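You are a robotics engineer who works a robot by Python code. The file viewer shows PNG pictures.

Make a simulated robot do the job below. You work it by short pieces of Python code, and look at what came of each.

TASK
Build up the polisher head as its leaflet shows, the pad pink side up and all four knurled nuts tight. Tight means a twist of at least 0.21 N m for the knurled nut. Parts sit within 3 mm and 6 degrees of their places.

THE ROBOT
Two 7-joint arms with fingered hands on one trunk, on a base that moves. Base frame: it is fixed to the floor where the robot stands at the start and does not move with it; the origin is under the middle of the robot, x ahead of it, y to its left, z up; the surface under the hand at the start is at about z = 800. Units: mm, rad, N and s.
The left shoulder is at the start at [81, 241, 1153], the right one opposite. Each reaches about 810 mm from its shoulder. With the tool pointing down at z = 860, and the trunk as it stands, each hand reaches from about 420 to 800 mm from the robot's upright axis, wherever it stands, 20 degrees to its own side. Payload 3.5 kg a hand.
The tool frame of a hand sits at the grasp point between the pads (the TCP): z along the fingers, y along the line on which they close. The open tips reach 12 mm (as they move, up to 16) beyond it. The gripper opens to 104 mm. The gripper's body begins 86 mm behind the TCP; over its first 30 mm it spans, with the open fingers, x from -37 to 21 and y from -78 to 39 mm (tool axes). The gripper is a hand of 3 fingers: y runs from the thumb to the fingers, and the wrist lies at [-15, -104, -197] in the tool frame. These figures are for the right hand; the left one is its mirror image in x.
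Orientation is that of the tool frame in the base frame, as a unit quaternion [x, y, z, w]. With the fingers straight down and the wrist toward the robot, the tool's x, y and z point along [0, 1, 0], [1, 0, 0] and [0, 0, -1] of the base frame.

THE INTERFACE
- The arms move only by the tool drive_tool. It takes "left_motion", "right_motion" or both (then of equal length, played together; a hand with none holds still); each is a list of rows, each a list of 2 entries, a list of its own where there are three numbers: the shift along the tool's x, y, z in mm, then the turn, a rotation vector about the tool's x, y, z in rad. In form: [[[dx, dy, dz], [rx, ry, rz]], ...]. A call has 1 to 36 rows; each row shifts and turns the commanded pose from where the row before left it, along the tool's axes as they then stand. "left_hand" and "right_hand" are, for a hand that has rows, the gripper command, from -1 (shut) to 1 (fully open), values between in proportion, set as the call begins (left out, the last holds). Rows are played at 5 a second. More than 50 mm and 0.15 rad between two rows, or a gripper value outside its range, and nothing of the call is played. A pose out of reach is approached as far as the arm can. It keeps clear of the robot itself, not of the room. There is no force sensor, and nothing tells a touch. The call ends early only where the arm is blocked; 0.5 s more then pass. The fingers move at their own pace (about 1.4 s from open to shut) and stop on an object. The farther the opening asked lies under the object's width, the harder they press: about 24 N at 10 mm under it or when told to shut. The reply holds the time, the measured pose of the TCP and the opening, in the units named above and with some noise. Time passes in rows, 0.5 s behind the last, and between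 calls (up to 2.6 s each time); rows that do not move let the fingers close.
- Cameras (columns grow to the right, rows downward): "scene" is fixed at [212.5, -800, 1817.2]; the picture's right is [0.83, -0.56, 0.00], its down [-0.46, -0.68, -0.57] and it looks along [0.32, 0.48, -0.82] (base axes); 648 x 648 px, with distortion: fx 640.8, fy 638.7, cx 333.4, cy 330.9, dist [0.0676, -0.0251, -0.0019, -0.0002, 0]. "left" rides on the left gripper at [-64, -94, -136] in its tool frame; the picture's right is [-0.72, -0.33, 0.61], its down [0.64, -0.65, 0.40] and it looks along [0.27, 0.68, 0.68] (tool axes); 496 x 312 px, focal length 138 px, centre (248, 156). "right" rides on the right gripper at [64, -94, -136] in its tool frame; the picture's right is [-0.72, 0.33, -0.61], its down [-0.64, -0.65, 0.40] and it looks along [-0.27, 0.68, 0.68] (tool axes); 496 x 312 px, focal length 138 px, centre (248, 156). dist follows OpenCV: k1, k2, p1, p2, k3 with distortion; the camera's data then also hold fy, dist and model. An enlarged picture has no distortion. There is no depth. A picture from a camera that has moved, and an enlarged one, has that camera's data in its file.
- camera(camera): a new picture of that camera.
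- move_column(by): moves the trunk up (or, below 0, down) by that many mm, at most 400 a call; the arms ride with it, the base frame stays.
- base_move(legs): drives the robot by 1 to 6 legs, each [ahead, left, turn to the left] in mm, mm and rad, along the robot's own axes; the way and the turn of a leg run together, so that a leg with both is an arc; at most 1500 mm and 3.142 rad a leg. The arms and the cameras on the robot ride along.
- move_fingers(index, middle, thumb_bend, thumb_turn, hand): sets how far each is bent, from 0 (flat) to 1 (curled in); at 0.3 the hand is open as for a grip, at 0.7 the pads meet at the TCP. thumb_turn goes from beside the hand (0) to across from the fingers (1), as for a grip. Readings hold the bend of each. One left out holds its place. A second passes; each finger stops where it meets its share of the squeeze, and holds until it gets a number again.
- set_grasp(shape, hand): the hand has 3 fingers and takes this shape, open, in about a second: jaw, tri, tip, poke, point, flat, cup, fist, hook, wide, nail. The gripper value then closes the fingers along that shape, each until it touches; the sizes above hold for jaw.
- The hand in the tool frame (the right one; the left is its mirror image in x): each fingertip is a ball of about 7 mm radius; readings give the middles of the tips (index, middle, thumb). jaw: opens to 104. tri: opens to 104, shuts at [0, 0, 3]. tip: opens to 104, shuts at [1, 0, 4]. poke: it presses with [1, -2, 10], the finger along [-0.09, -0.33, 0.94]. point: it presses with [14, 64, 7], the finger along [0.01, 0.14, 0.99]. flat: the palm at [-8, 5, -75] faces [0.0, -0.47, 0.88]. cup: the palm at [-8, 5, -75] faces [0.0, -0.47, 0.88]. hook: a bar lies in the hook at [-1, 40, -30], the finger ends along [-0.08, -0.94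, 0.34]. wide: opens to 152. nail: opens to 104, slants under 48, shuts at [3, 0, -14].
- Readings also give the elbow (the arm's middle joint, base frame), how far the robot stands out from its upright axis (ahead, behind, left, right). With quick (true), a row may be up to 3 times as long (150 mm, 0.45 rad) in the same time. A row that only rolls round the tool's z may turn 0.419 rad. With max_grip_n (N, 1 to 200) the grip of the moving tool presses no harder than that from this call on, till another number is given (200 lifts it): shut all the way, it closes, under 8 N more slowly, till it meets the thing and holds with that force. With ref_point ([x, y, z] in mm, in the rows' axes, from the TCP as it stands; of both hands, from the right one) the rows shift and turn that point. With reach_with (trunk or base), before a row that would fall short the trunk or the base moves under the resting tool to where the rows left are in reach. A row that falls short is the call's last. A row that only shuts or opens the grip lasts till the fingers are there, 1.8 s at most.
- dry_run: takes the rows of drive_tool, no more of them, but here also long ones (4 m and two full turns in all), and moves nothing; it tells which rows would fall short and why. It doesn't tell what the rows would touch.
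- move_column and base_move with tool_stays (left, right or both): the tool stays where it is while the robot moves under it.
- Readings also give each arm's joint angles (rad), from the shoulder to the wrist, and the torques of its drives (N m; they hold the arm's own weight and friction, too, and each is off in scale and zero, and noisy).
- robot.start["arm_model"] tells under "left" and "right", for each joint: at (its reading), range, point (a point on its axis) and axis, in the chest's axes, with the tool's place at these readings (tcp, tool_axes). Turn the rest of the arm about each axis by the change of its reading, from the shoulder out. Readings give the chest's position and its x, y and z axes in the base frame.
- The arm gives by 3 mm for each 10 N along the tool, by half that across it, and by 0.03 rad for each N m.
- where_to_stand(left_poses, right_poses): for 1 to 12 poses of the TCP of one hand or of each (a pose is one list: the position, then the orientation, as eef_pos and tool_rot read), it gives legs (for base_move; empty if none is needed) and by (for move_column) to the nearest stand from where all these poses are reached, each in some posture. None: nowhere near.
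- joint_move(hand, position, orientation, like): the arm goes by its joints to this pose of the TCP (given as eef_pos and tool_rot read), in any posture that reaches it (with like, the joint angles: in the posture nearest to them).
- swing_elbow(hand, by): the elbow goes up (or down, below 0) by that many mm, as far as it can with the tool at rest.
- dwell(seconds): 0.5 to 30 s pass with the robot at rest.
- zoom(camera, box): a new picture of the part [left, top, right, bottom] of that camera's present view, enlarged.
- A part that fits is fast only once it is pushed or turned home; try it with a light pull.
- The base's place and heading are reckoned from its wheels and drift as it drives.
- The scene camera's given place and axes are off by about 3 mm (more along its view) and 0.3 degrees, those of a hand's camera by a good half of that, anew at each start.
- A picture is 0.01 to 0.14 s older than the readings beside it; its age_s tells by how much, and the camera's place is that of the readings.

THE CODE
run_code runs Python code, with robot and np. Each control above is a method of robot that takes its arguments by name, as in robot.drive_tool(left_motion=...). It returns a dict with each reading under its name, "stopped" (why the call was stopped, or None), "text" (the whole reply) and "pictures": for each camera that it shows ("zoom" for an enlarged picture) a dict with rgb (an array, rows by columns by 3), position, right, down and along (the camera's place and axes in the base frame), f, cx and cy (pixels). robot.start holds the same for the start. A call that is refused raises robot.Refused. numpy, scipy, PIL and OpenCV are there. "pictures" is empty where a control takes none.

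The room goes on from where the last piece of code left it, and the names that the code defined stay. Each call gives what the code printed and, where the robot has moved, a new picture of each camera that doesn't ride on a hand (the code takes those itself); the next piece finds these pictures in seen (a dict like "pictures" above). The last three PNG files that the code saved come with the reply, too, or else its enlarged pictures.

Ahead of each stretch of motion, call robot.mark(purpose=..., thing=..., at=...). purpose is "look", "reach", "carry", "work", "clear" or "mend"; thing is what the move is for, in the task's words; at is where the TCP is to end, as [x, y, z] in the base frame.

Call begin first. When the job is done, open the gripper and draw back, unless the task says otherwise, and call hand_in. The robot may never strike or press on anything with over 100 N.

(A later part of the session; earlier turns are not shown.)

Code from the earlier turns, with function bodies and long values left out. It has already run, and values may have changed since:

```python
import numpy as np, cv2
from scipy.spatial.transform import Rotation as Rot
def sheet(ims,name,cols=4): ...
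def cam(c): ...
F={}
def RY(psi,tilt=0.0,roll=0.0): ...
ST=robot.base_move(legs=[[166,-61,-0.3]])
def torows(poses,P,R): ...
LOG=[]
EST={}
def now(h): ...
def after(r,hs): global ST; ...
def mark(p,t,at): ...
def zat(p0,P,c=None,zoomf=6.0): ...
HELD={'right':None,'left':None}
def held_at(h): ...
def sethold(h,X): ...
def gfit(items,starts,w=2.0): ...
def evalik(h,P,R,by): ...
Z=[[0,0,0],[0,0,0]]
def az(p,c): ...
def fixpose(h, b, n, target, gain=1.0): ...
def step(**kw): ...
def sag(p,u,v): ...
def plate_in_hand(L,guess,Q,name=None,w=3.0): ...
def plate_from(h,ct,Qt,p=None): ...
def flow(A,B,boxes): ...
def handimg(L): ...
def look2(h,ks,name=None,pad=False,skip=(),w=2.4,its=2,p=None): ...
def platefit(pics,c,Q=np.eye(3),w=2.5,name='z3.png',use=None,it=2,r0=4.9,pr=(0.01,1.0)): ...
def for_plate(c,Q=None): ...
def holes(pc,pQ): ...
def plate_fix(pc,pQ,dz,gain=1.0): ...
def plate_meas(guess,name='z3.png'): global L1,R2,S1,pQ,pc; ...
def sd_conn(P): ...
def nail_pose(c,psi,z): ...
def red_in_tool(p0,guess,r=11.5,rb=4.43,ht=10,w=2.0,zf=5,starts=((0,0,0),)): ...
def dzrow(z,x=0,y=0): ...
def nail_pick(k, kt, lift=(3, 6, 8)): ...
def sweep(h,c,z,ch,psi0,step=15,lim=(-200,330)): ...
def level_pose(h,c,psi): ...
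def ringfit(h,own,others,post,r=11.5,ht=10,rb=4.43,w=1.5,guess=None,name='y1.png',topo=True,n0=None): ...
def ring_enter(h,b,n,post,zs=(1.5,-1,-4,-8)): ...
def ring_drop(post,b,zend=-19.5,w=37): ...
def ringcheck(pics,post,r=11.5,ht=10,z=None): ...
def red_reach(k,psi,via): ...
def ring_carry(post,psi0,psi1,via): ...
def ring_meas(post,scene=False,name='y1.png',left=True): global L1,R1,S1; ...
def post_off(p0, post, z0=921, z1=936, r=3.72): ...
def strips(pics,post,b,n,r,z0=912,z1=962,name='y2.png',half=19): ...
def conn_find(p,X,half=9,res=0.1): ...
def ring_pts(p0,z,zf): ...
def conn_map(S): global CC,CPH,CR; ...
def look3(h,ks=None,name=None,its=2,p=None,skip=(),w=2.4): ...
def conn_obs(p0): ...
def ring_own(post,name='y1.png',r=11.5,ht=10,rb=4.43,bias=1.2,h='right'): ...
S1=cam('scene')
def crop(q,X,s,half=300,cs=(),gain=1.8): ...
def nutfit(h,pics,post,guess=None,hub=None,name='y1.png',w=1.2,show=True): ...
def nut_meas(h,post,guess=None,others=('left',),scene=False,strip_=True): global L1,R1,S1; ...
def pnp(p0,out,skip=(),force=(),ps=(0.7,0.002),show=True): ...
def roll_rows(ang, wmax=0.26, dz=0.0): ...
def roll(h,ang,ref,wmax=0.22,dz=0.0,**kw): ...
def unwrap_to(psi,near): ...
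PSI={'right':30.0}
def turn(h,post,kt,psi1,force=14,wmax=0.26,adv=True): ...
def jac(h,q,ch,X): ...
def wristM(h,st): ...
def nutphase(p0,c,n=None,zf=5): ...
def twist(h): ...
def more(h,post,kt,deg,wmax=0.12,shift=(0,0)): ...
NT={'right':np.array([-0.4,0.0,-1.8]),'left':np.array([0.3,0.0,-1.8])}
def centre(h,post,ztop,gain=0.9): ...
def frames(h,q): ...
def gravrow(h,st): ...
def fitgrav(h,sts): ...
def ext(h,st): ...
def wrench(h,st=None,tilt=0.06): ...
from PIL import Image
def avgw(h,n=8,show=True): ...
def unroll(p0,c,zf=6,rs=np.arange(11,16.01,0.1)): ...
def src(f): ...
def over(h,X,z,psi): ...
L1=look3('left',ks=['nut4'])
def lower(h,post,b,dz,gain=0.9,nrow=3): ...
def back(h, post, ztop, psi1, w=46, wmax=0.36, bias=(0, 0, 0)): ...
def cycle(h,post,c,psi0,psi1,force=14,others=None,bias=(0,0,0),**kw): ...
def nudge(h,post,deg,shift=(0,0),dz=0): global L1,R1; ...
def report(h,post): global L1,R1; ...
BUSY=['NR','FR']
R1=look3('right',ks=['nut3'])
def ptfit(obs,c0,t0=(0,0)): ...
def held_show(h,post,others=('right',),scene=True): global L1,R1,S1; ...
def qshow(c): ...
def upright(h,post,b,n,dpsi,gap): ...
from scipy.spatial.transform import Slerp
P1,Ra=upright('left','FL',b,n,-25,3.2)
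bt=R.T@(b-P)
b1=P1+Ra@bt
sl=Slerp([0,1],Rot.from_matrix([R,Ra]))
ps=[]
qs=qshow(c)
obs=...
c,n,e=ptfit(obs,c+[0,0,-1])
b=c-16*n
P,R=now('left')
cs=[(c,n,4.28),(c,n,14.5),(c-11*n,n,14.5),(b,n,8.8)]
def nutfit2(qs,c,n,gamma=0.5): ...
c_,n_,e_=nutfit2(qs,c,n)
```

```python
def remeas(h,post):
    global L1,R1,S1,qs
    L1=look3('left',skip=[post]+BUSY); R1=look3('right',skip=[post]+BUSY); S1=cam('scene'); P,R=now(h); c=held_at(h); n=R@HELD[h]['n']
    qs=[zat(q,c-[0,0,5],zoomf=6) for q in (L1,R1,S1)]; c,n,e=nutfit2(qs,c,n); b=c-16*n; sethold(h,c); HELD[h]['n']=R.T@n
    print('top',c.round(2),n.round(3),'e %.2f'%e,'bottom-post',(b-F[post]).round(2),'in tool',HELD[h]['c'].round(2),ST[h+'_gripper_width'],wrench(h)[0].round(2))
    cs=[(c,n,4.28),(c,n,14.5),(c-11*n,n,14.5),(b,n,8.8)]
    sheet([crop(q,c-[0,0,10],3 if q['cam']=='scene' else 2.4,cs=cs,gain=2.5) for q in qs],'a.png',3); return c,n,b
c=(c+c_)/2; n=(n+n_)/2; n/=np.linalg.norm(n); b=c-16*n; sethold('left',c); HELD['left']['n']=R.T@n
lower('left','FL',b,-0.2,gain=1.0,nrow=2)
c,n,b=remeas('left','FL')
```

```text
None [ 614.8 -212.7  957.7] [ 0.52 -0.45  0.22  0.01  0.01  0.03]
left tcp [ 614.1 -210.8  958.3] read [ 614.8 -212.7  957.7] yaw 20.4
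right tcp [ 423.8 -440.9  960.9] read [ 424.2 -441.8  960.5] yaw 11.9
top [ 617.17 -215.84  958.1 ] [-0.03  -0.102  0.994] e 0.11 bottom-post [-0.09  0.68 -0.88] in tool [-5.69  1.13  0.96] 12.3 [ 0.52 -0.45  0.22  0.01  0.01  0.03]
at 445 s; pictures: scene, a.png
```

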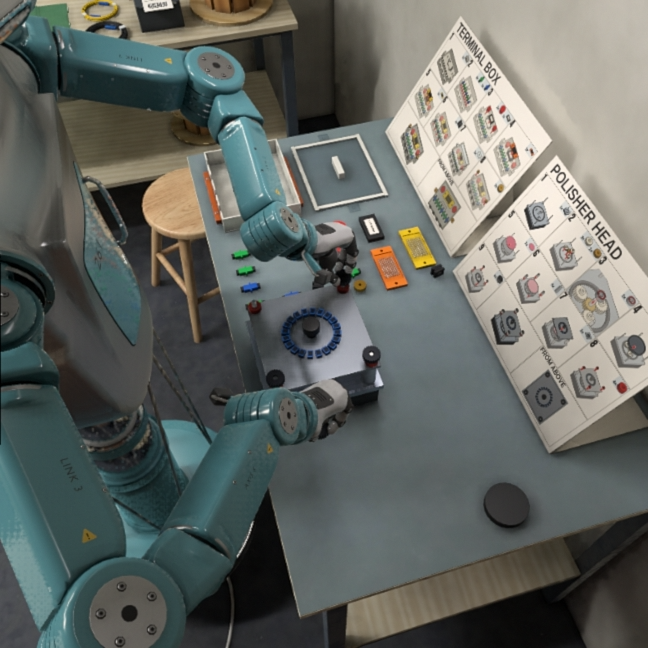

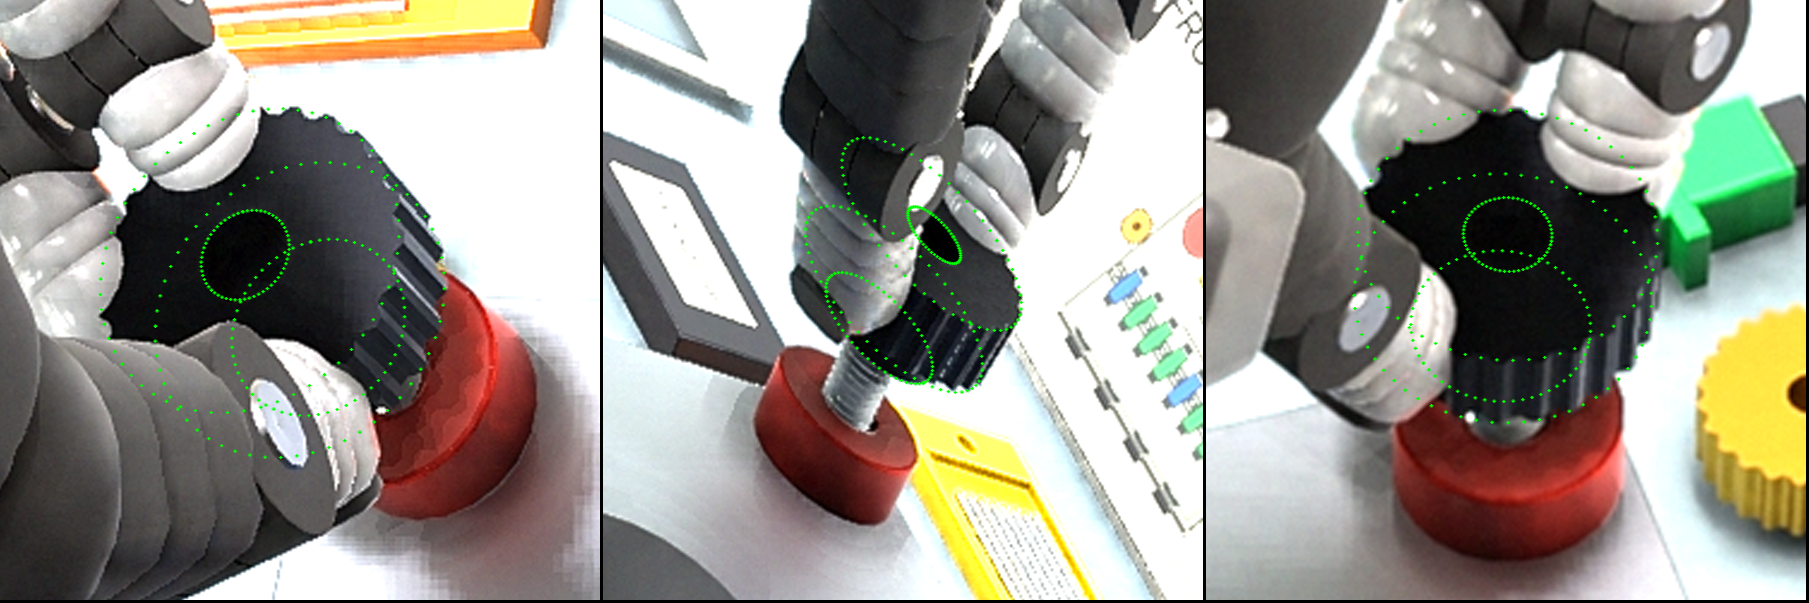

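```python
def slide(h,post,b,n,depth,gain=0.6,tg=0.8):
    P,R=now(h); nn=np.array([n[0]*tg,n[1]*tg,1.]); nn/=np.linalg.norm(nn); P1,Ra=fixpose(h,b,nn,F[post]+[0,0,-depth],gain); bt=R.T@(b-P); b1=P1+Ra@bt; sl=Slerp([0,1],Rot.from_matrix([R,Ra])); ps=[]
    for x,u_ in ((0.45,0.25),(0.85,0.7),(1,1)):
        Rk=sl(x).as_matrix(); bk=b+(b1-b)*[x,x,u_]; ps.append((bk-Rk@bt,Rk))
    mark('carry','knurled nut',P1); step(**{h:ps})
slide('left','FL',b,n,5.0)
c,n,b=remeas('left','FL')
```

```text
left at [ 614.7 -211.2  953.1] err [ 0.2 -1.3 -0.9] None
left tcp [ 614.3 -210.1  954.7] read [ 614.7 -211.2  953.1] yaw 20.6
right tcp [ 423.8 -440.9  960.9] read [ 424.1 -441.8  960.4] yaw 11.9
top [ 617.56 -215.35  954.4 ] [ 0.006 -0.048  0.999] e 0.13 bottom-post [-0.27  0.31 -4.65] in tool [-5.93  1.22  1.39] 12.0 [ 1.02  0.18 -0.55  0.01 -0.01  0.14]
at 445 s; pictures: scene, a.png
```

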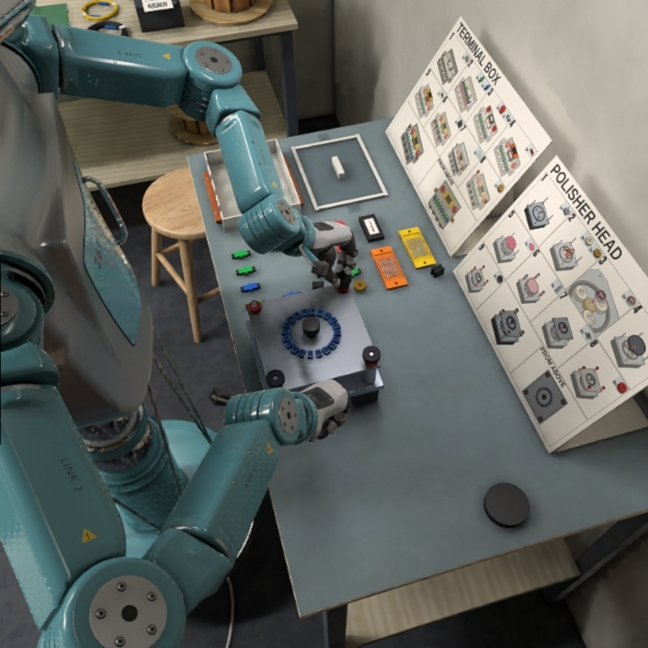

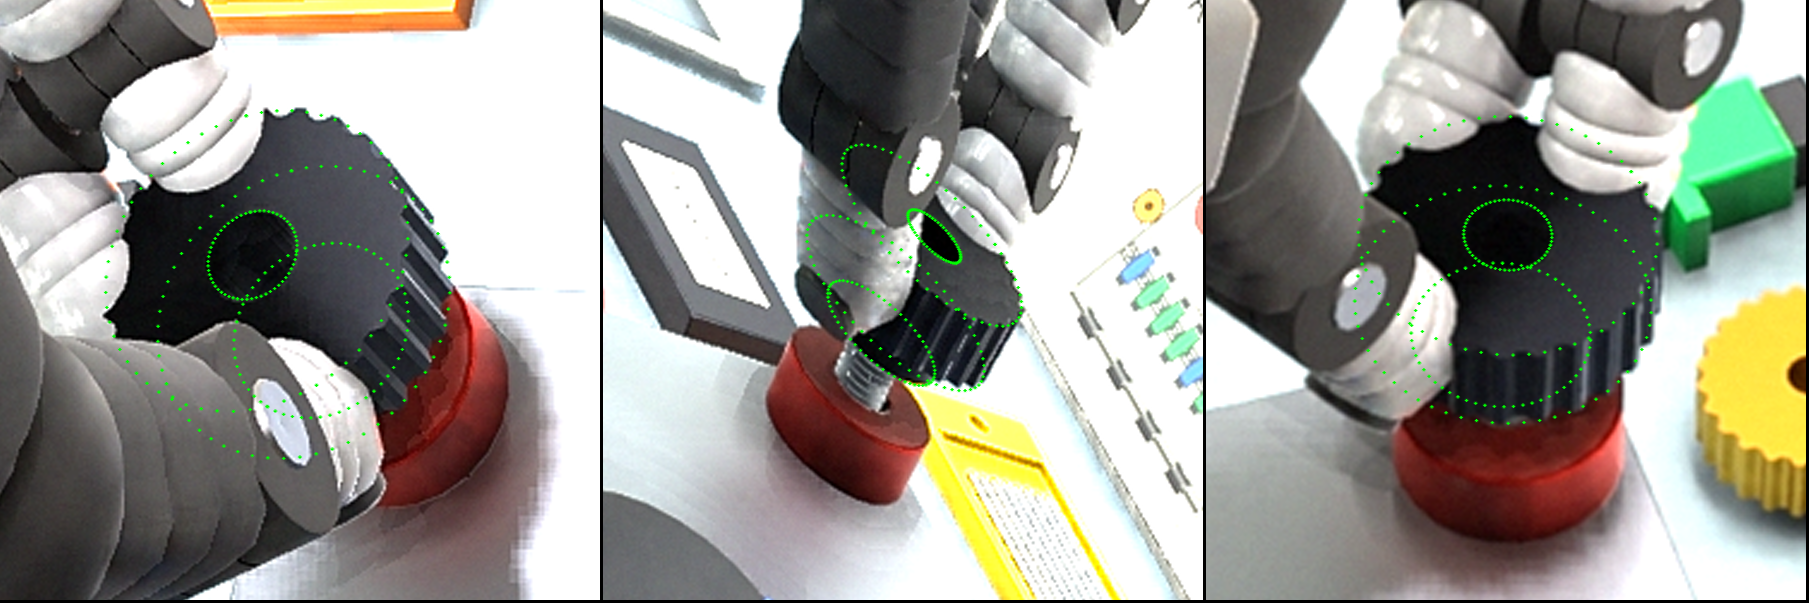

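```python
slide('left','FL',b,n,10.2,tg=0.5)
c,n,b=remeas('left','FL')
```

```text
left at [ 614.6 -210.8  949.5] err [ 0.2 -0.9  0.5] None
left tcp [ 614.2 -210.2  949.7] read [ 614.6 -210.8  949.5] yaw 20.6
right tcp [ 423.7 -440.8  961. ] read [ 424.1 -441.8  960.5] yaw 11.9
top [ 617.44 -214.86  949.88] [ 0.007 -0.014  1.   ] e 0.12 bottom-post [-0.4   0.24 -9.19] in tool [-5.45  1.41  1.03] 11.8 [2.77 1.2  0.34 0.   0.03 0.15]
at 447 s; pictures: scene, a.png
```

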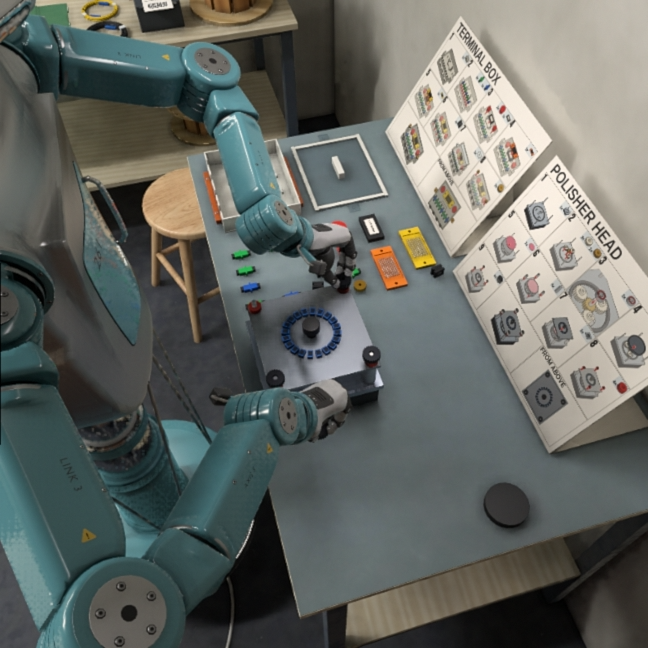

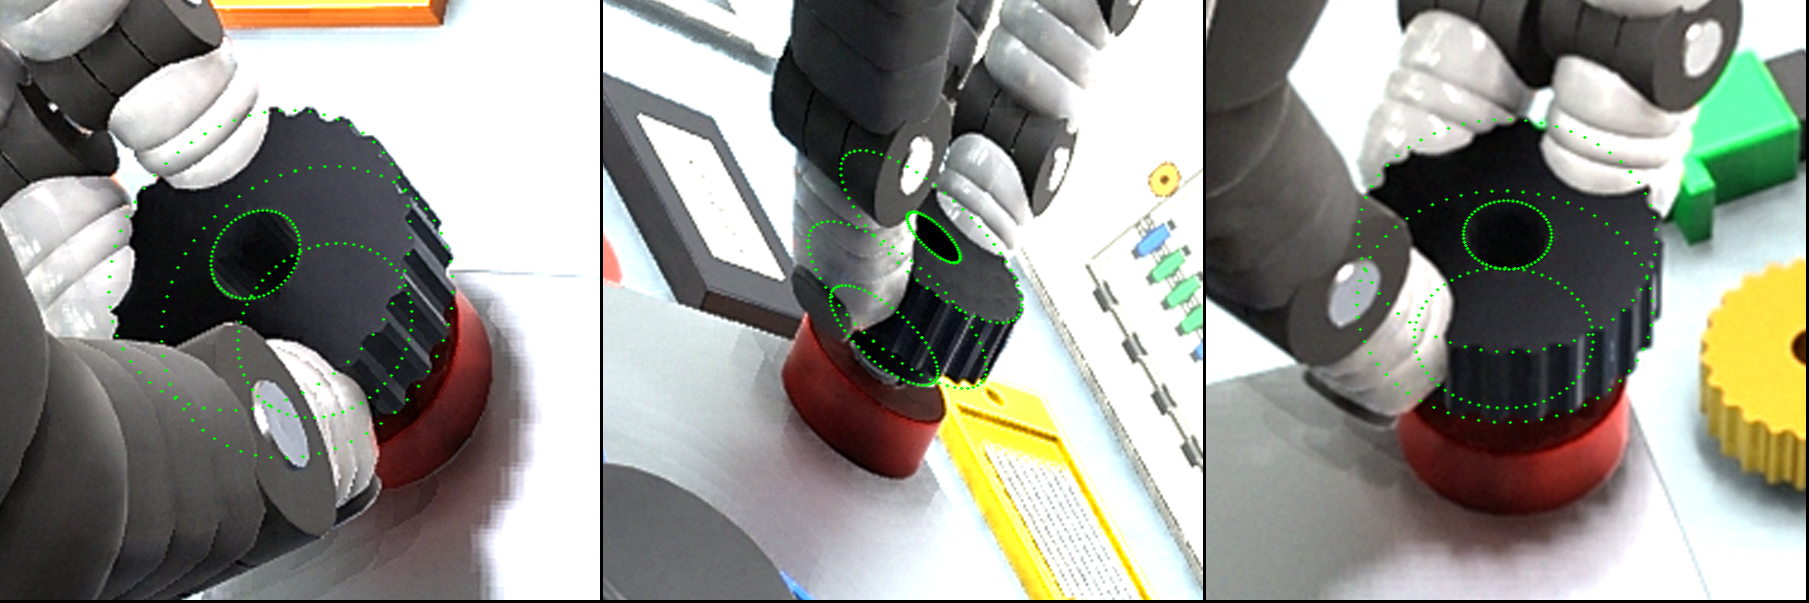

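```python
HELD['left']=None; top=np.r_[F['FL'][:2],949.75]; Rl=RY(25); Pl=top-Rl@NT['left']; P,R=now('left'); Fw=wrench('left')[0][:3]; P=P+R@np.clip(Fw*[.4,.4,.3],-3,3)
sl=Slerp([0,1],Rot.from_matrix([R,Rl])); ps=[(P+(Pl-P)*x,sl(x).as_matrix()) for x in (0.25,0.7,1)]
mark('work','knurled nut',Pl)
r=robot.drive_tool(left_motion=[Z]+torows(ps,P,R),left_hand=-1+2*46/104); after(r,0); EST.pop('left',None); PSI['left']=25
c,n,b=nut_meas('left','FL',top,others=('right',),scene=False,strip_=False); P,R=now('left'); print(R.round(3),ST['left_joint angles'],ST['right_gripper_width'])
print(robot.dry_run(left_motion=roll_rows(np.radians(177),0.26))['text'][:300])
```

```text
left tcp [ 617.3 -216.9  946.1] read [ 617.  -217.2  945.9] yaw 25.1
right tcp [ 423.8 -441.1  960.8] read [ 424.1 -442.1  960.3] yaw 11.9
nut top [ 616.59 -216.31  951.58] n [-0.004  0.005  1.   ] e 0.11 bottom-post [-1.08 -1.5  -7.49]
in tool [ 0.88 -0.41 -5.51] gap to red 5.38 [13.44, -1.61, 4.58, 0.79, -0.66, -0.5, 0.04]
[[-0.424  0.906 -0.005]
 [ 0.906  0.424  0.01 ]
 [ 0.011 -0.    -1.   ]] [1.286, 0.017, -1.681, 1.393, 0.714, -1.777, 2.15] 12.1
every row is in reach
left fingertips at the last pose, as now bent (base frame): [[589.0, -225.0, 943.0], [597.0, -240.0, 943.0], [645.0, -202.0, 944.0]]
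at 449 s; pictures: scene, y1.png
```

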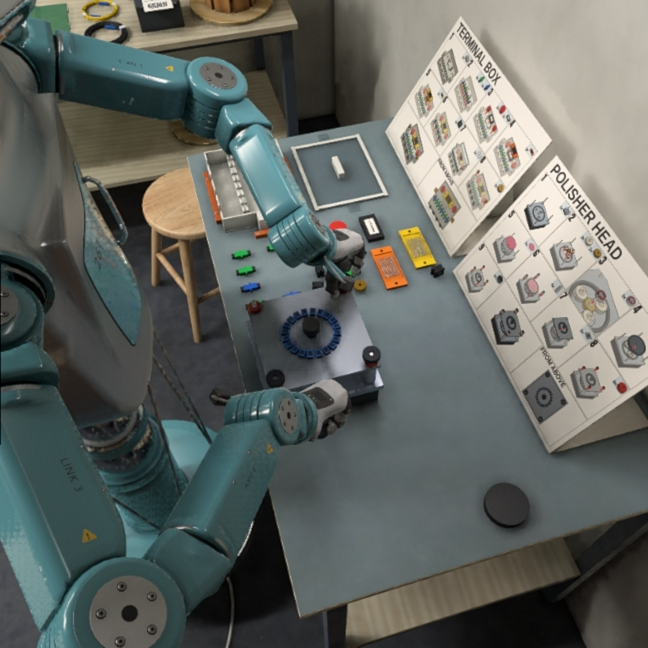

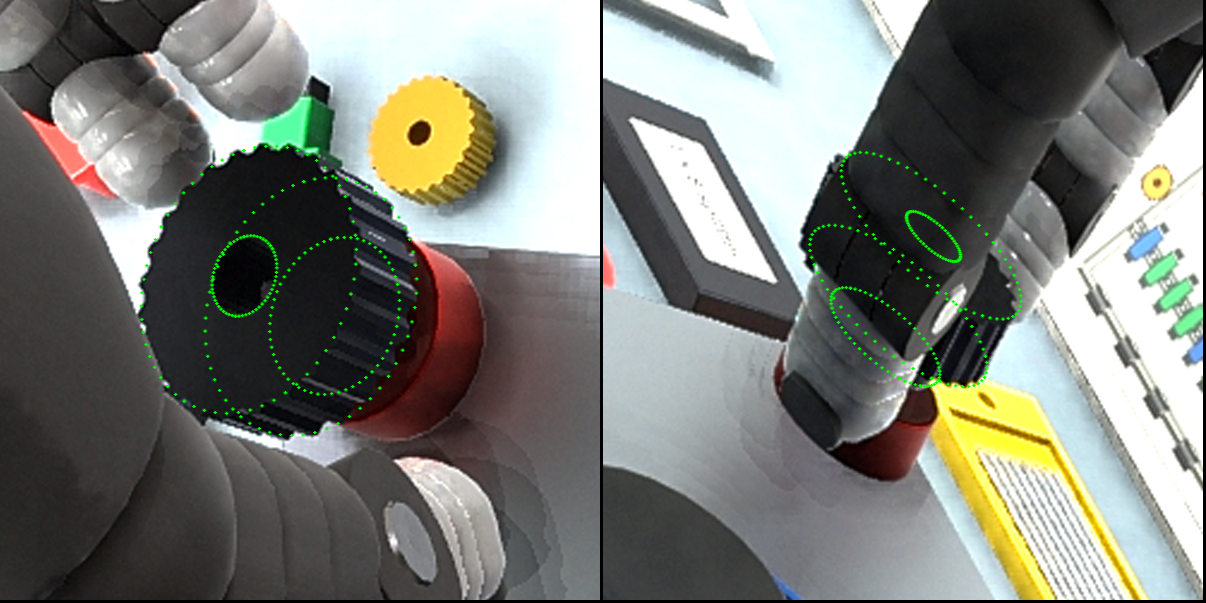

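```python
for s in LOG[-12:]: print(s['clock'],s['right_gripper_width'],s['right_fingertips'],s['right_bend'])
for s in LOG:
    if 414<s['clock']<423: print('L',s['clock'],s['left_gripper_width'],s['left_fingertips'])
cr=held_at('right'); S1=cam('scene'); qs=qshow(cr)
```

```text
428.7 17.8 [[5.0, 17.2, 3.1], [-10.4, 12.9, 3.1], [-0.5, -17.9, 2.7]] [0.63, 0.66, 0.62, 1.0]
433.5 47.0 [[6.0, 29.6, 3.5], [-10.3, 30.1, 3.9], [0.7, -31.2, 3.0]] [0.52, 0.53, 0.51, 1.0]
434.3 47.0 [[6.0, 29.6, 3.5], [-10.3, 30.1, 3.9], [0.7, -31.2, 3.0]] [0.52, 0.53, 0.51, 1.0]
436.0 20.6 [[5.9, 16.7, 3.6], [-10.8, 15.1, 4.4], [-0.3, -20.3, 3.1]] [0.62, 0.64, 0.61, 1.0]
440.3 18.3 [[5.9, 16.7, 3.6], [-10.9, 13.2, 3.6], [-0.1, -18.4, 2.4]] [0.62, 0.66, 0.6, 1.0]
441.1 18.3 [[5.9, 16.7, 3.6], [-10.9, 13.2, 3.6], [-0.1, -18.4, 2.4]] [0.62, 0.66, 0.6, 1.0]
442.2 16.3 [[6.9, 13.6, 3.8], [-10.5, 11.5, 3.0], [-0.2, -15.6, 2.0]] [0.65, 0.68, 0.62, 1.0]
443.6 14.9 [[6.9, 13.6, 3.8], [-10.5, 11.5, 3.0], [1.2, -14.2, 1.8]] [0.64, 0.68, 0.63, 1.0]
444.5 14.9 [[6.9, 13.6, 3.8], [-10.5, 11.5, 3.0], [1.2, -14.2, 1.8]] [0.64, 0.68, 0.63, 1.0]
445.4 14.6 [[5.7, 13.7, 4.2], [-10.4, 9.8, 1.9], [1.2, -14.2, 1.8]] [0.64, 0.68, 0.63, 1.0]
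446.5 12.8 [[6.4, 13.9, 3.6], [-11.1, 9.9, 3.0], [-0.1, -15.0, 2.7]] [0.64, 0.69, 0.63, 1.0]
448.9 12.1 [[5.6, 14.0, 5.2], [-11.1, 9.7, 2.9], [1.7, -14.9, 2.7]] [0.63, 0.69, 0.63, 1.0]
L 414.4 19.5 [[-6.0, 16.7, 3.5], [11.0, 13.9, 2.7], [-1.2, -20.3, 3.0]]
L 415.4 19.5 [[-6.0, 16.7, 3.5], [11.0, 13.9, 2.7], [-1.2, -20.3, 3.0]]
L 415.9 19.5 [[-6.0, 16.7, 3.5], [11.0, 13.9, 2.7], [-1.2, -20.3, 3.0]]
L 416.4 19.5 [[-6.0, 16.7, 3.5], [11.0, 13.9, 2.7], [-1.2, -20.3, 3.0]]
L 417.6 16.2 [[-5.7, 12.9, 2.4], [10.4, 9.9, 1.9], [-0.2, -15.7, 2.2]]
L 418.1 15.3 [[-5.7, 12.9, 2.4], [11.2, 10.3, 3.2], [-0.2, -15.7, 2.2]]
L 418.6 15.2 [[-5.7, 12.9, 2.4], [11.2, 10.3, 3.2], [-0.2, -15.7, 2.2]]
L 419.9 15.2 [[-5.7, 12.9, 2.4], [11.2, 10.3, 3.2], [-0.2, -15.7, 2.2]]
L 422.3 15.8 [[-5.7, 12.9, 2.4], [11.7, 8.7, 1.2], [-0.2, -15.7, 2.2]]
at 449 s; pictures: q0.png, q1.png, q2.png
```

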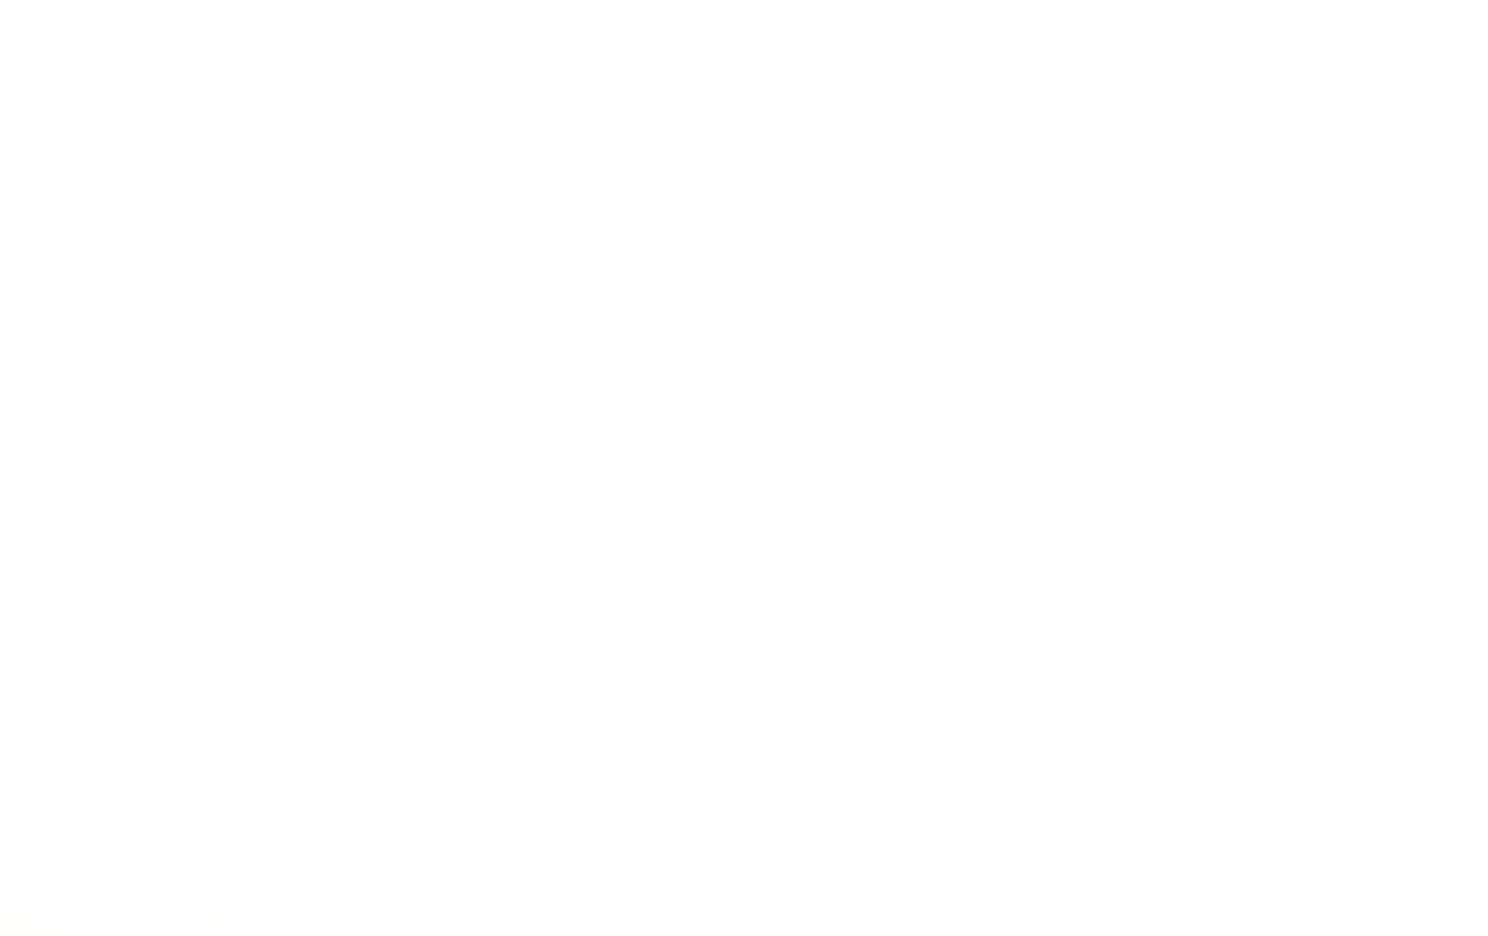

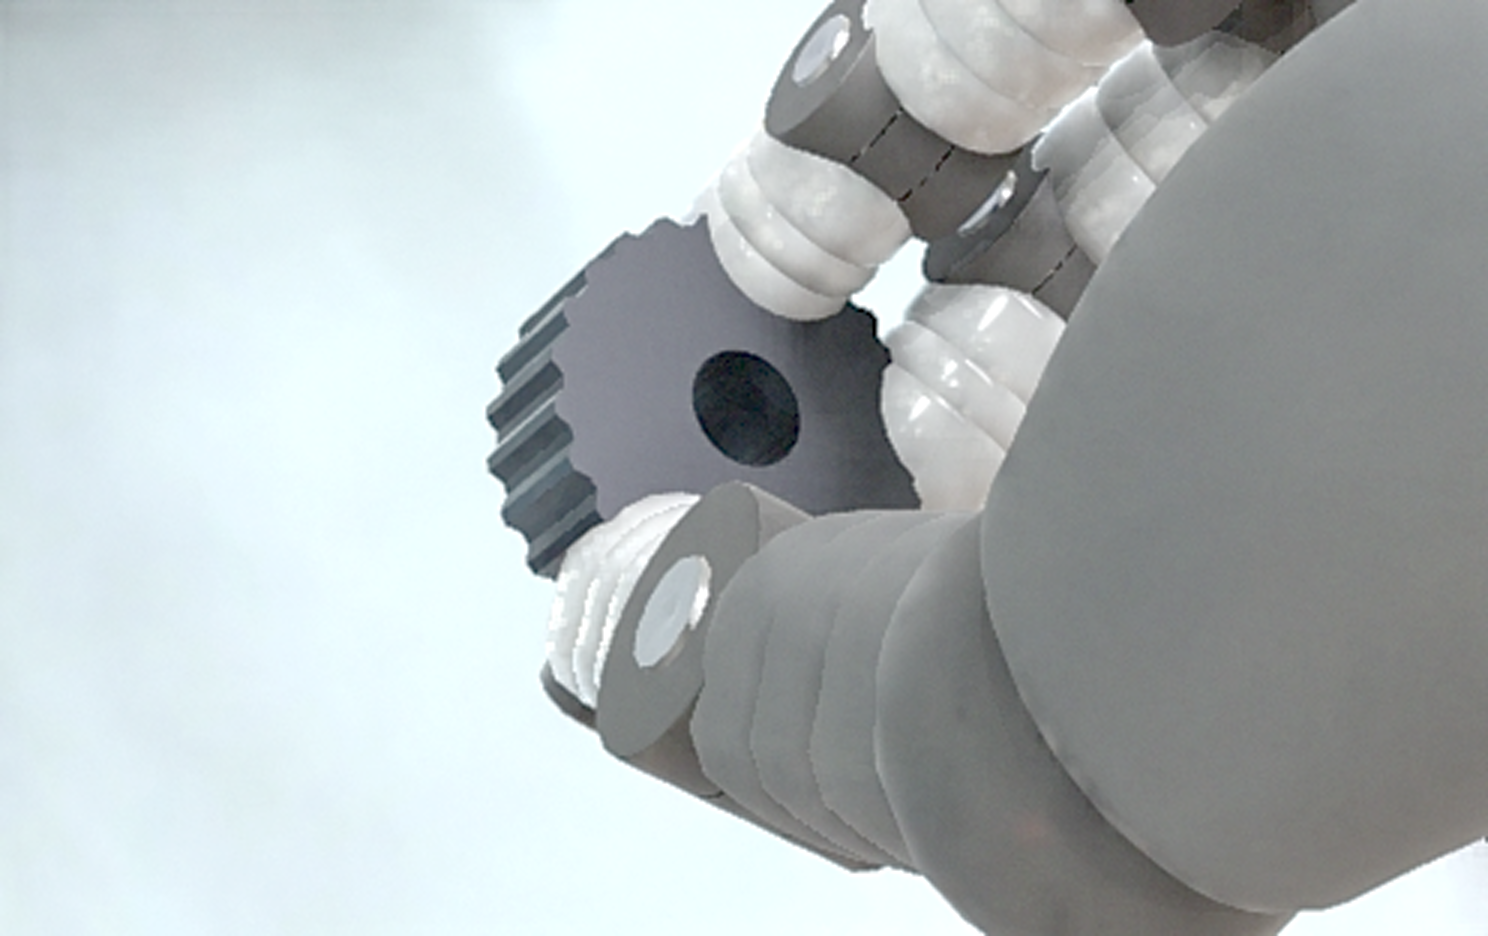

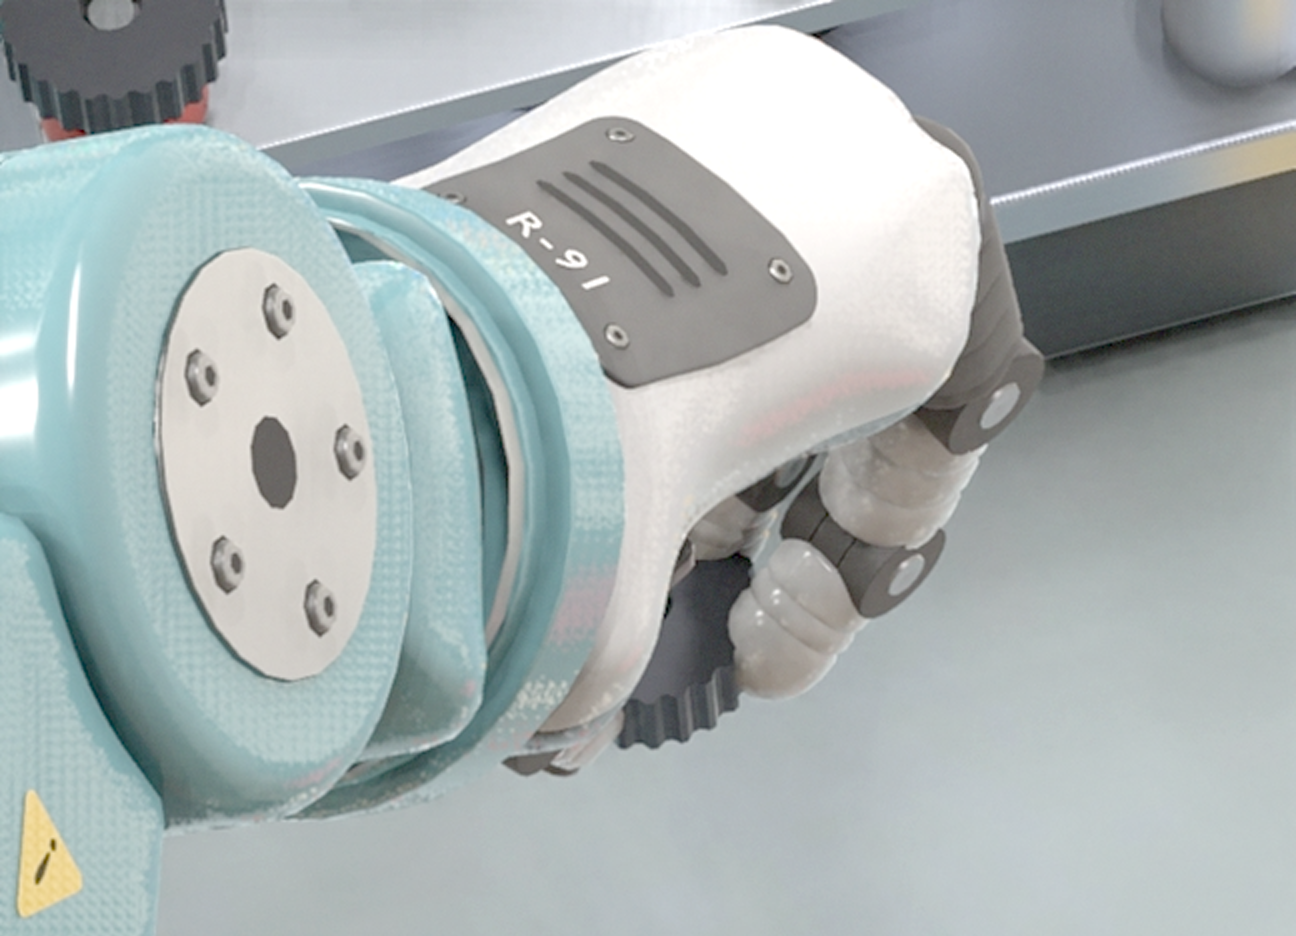

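```python
P,R=now('right'); best=[]
q=dict(qs[1]); q2=dict(qs[2])
obs=[(qs[1],3,4.28,0,[(693,392),(800,425),(733,350),(762,466),(705,362),(785,378),(790,455),(712,442)],2),
(qs[1],3,14.5,0,[(706,213),(663,217),(623,233),(588,265),(563,305),(552,352),(555,402),(568,455),(592,505),(874,318),(890,355),(920,498)],1),
(qs[1],3,14.5,-11,[(520,330),(497,370),(487,415),(488,462),(502,515),(528,562)],1),
(qs[2],2,14.5,0,[(748,560),(722,668),(706,682),(686,693),(664,699),(640,701)],0.7),
(qs[2],2,14.5,-11,[(737,708),(722,724),(702,737),(680,744),(655,748),(630,747)],0.7)]
cr2,nr,e=ptfit(obs,cr+R@[3,0,1]); print(cr2.round(2),nr.round(3),np.sqrt((e**2).mean()).round(2),'in tool',(R.T@(cr2-P)).round(2),(R.T@nr).round(3))
cs=[(cr2,nr,4.28),(cr2,nr,14.5),(cr2-11*nr,nr,14.5)]
sheet([crop(q,cr2-[0,0,10],3 if q['cam']=='scene' else 2.4,cs=cs,gain=2.0) for q in qs[1:]],'a.png',3)
```

```text
[ 424.33 -437.49  959.91] [-0.006  0.118  0.993] 0.23 in tool [3.46 1.32 0.89] [ 0.117  0.016 -0.993]
at 449 s; pictures: a.png
```

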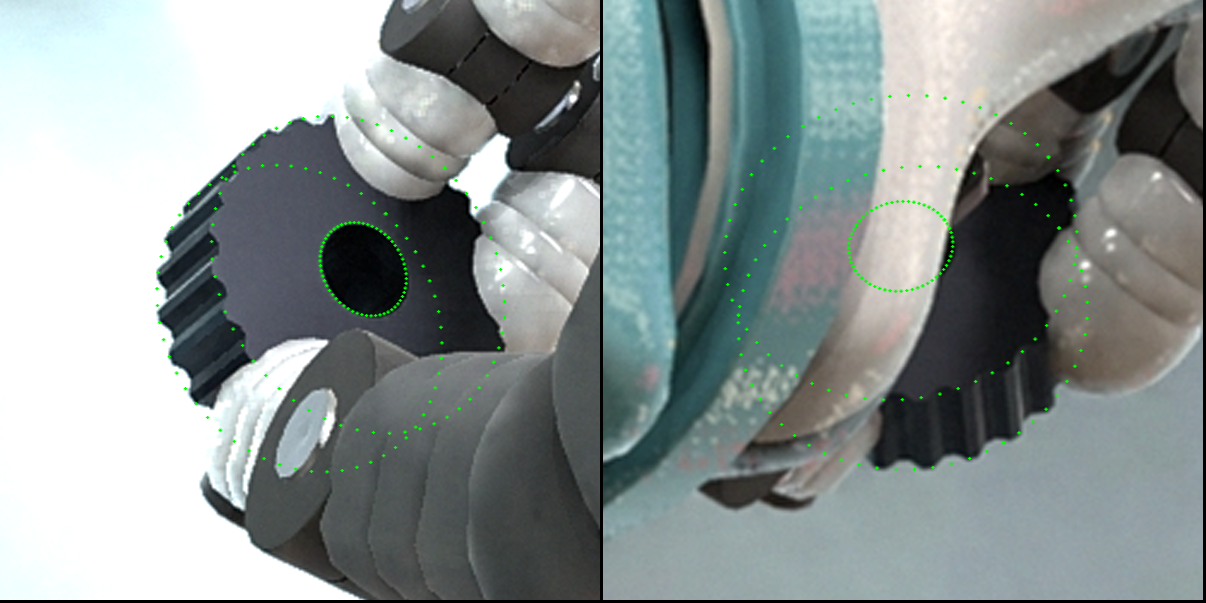

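```python
sethold('right',cr2); HELD['right']['n']=now('right')[1].T@nr
top=np.r_[F['FL'][:2],949.8]; P,R=now('left'); Rl=RY(25); Pl=top-Rl@NT['left']; Pl=P+0.9*(Pl-P); rows=torows([(Pl,Rl)],P,R)
mark('mend','knurled nut',Pl)
r=robot.drive_tool(left_motion=rows+[Z],right_motion=[Z,Z],right_hand=-1+2*17.5/104); after(r,0); EST.clear()
print(ST['right_gripper_width'],ST['right_fingertips'],ST['clock'])
L1=look3('left',skip=['FL']+BUSY); P,R=now('left'); kt=R.T@(top-P); print('left kt',kt.round(2),R[:,2].round(3))
def heldview(h='right',name='b.png'):
    p=look3(h,skip=BUSY+['FL']); S=cam('scene'); P,R=now(h); c=held_at(h); n=R@HELD[h]['n']; qq=[zat(q,c-[0,0,5],zoomf=6) for q in (p,S)]
    cs=[(c,n,4.28),(c,n,14.5),(c-11*n,n,14.5)]; sheet([crop(q,c-[0,0,10],3 if q['cam']=='scene' else 2.4,cs=cs,gain=2.0) for q in qq],name,3)
heldview()
```

```text
15.6 [[5.8, 17.1, 5.1], [-11.3, 11.7, 3.3], [1.9, -17.0, 3.2]] 449.8
left tcp [ 617.2 -215.1  948.4] read [ 617.5 -215.3  948.1] yaw 25.1
left kt [-0.01  0.64 -1.38] [-0.001 -0.004 -1.   ]
right tcp [ 423.8 -440.9  961.2] read [ 424.1 -441.7  960.6] yaw 11.9
at 450 s; pictures: scene, b.png
```

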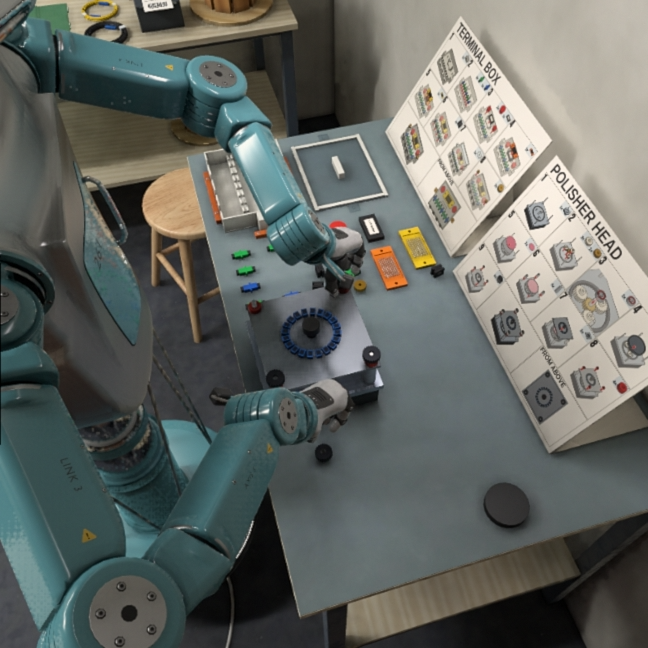

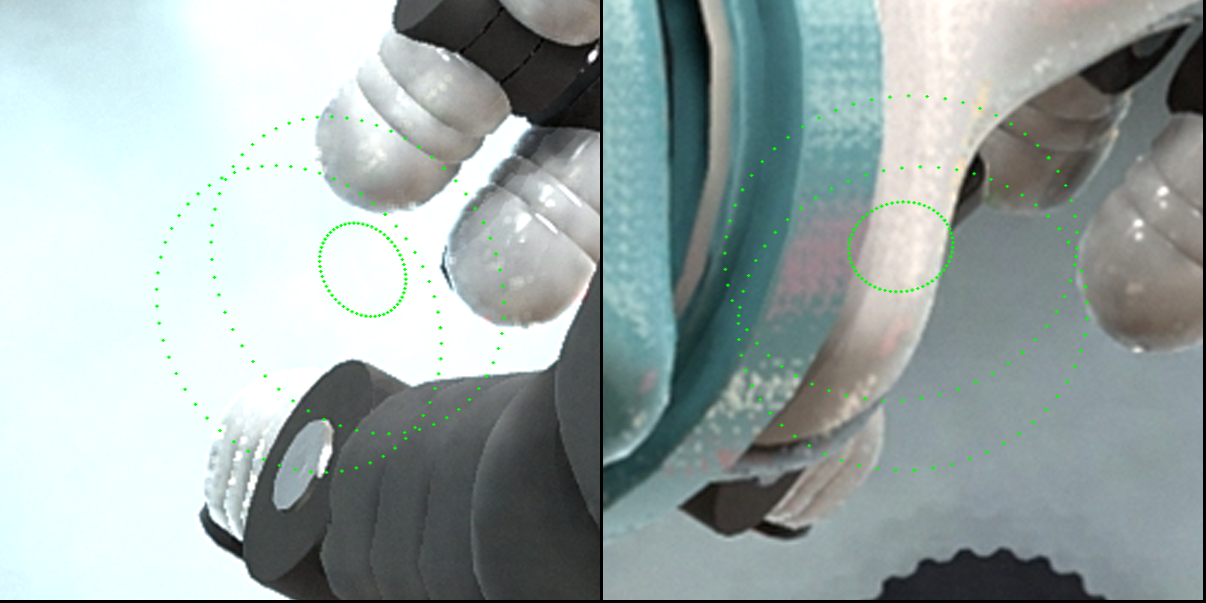

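```python
HELD['right']=None
S1=cam('scene'); R1=look3('right',skip=BUSY+['FL'])
g=np.array([424,-440,812.])
qq=[zat(q,g,zoomf=6) for q in (S1,R1)]
for i,q in enumerate(qq):
    I=np.clip(255*(q['rgb']/255.)**0.5*1.3,0,255).astype(np.uint8); s=2 if i==0 else 3
    Image.fromarray(cv2.resize(I,None,fx=s,fy=s,interpolation=cv2.INTER_CUBIC)).save('q%d.png'%i)
Image.fromarray(R1['rgb']).resize((992,624)).save('q2.png')
```

```text
right tcp [ 423.8 -440.9  961.2] read [ 424.1 -441.7  960.6] yaw 11.9
at 450 s; pictures: q0.png, q1.png, q2.png
```

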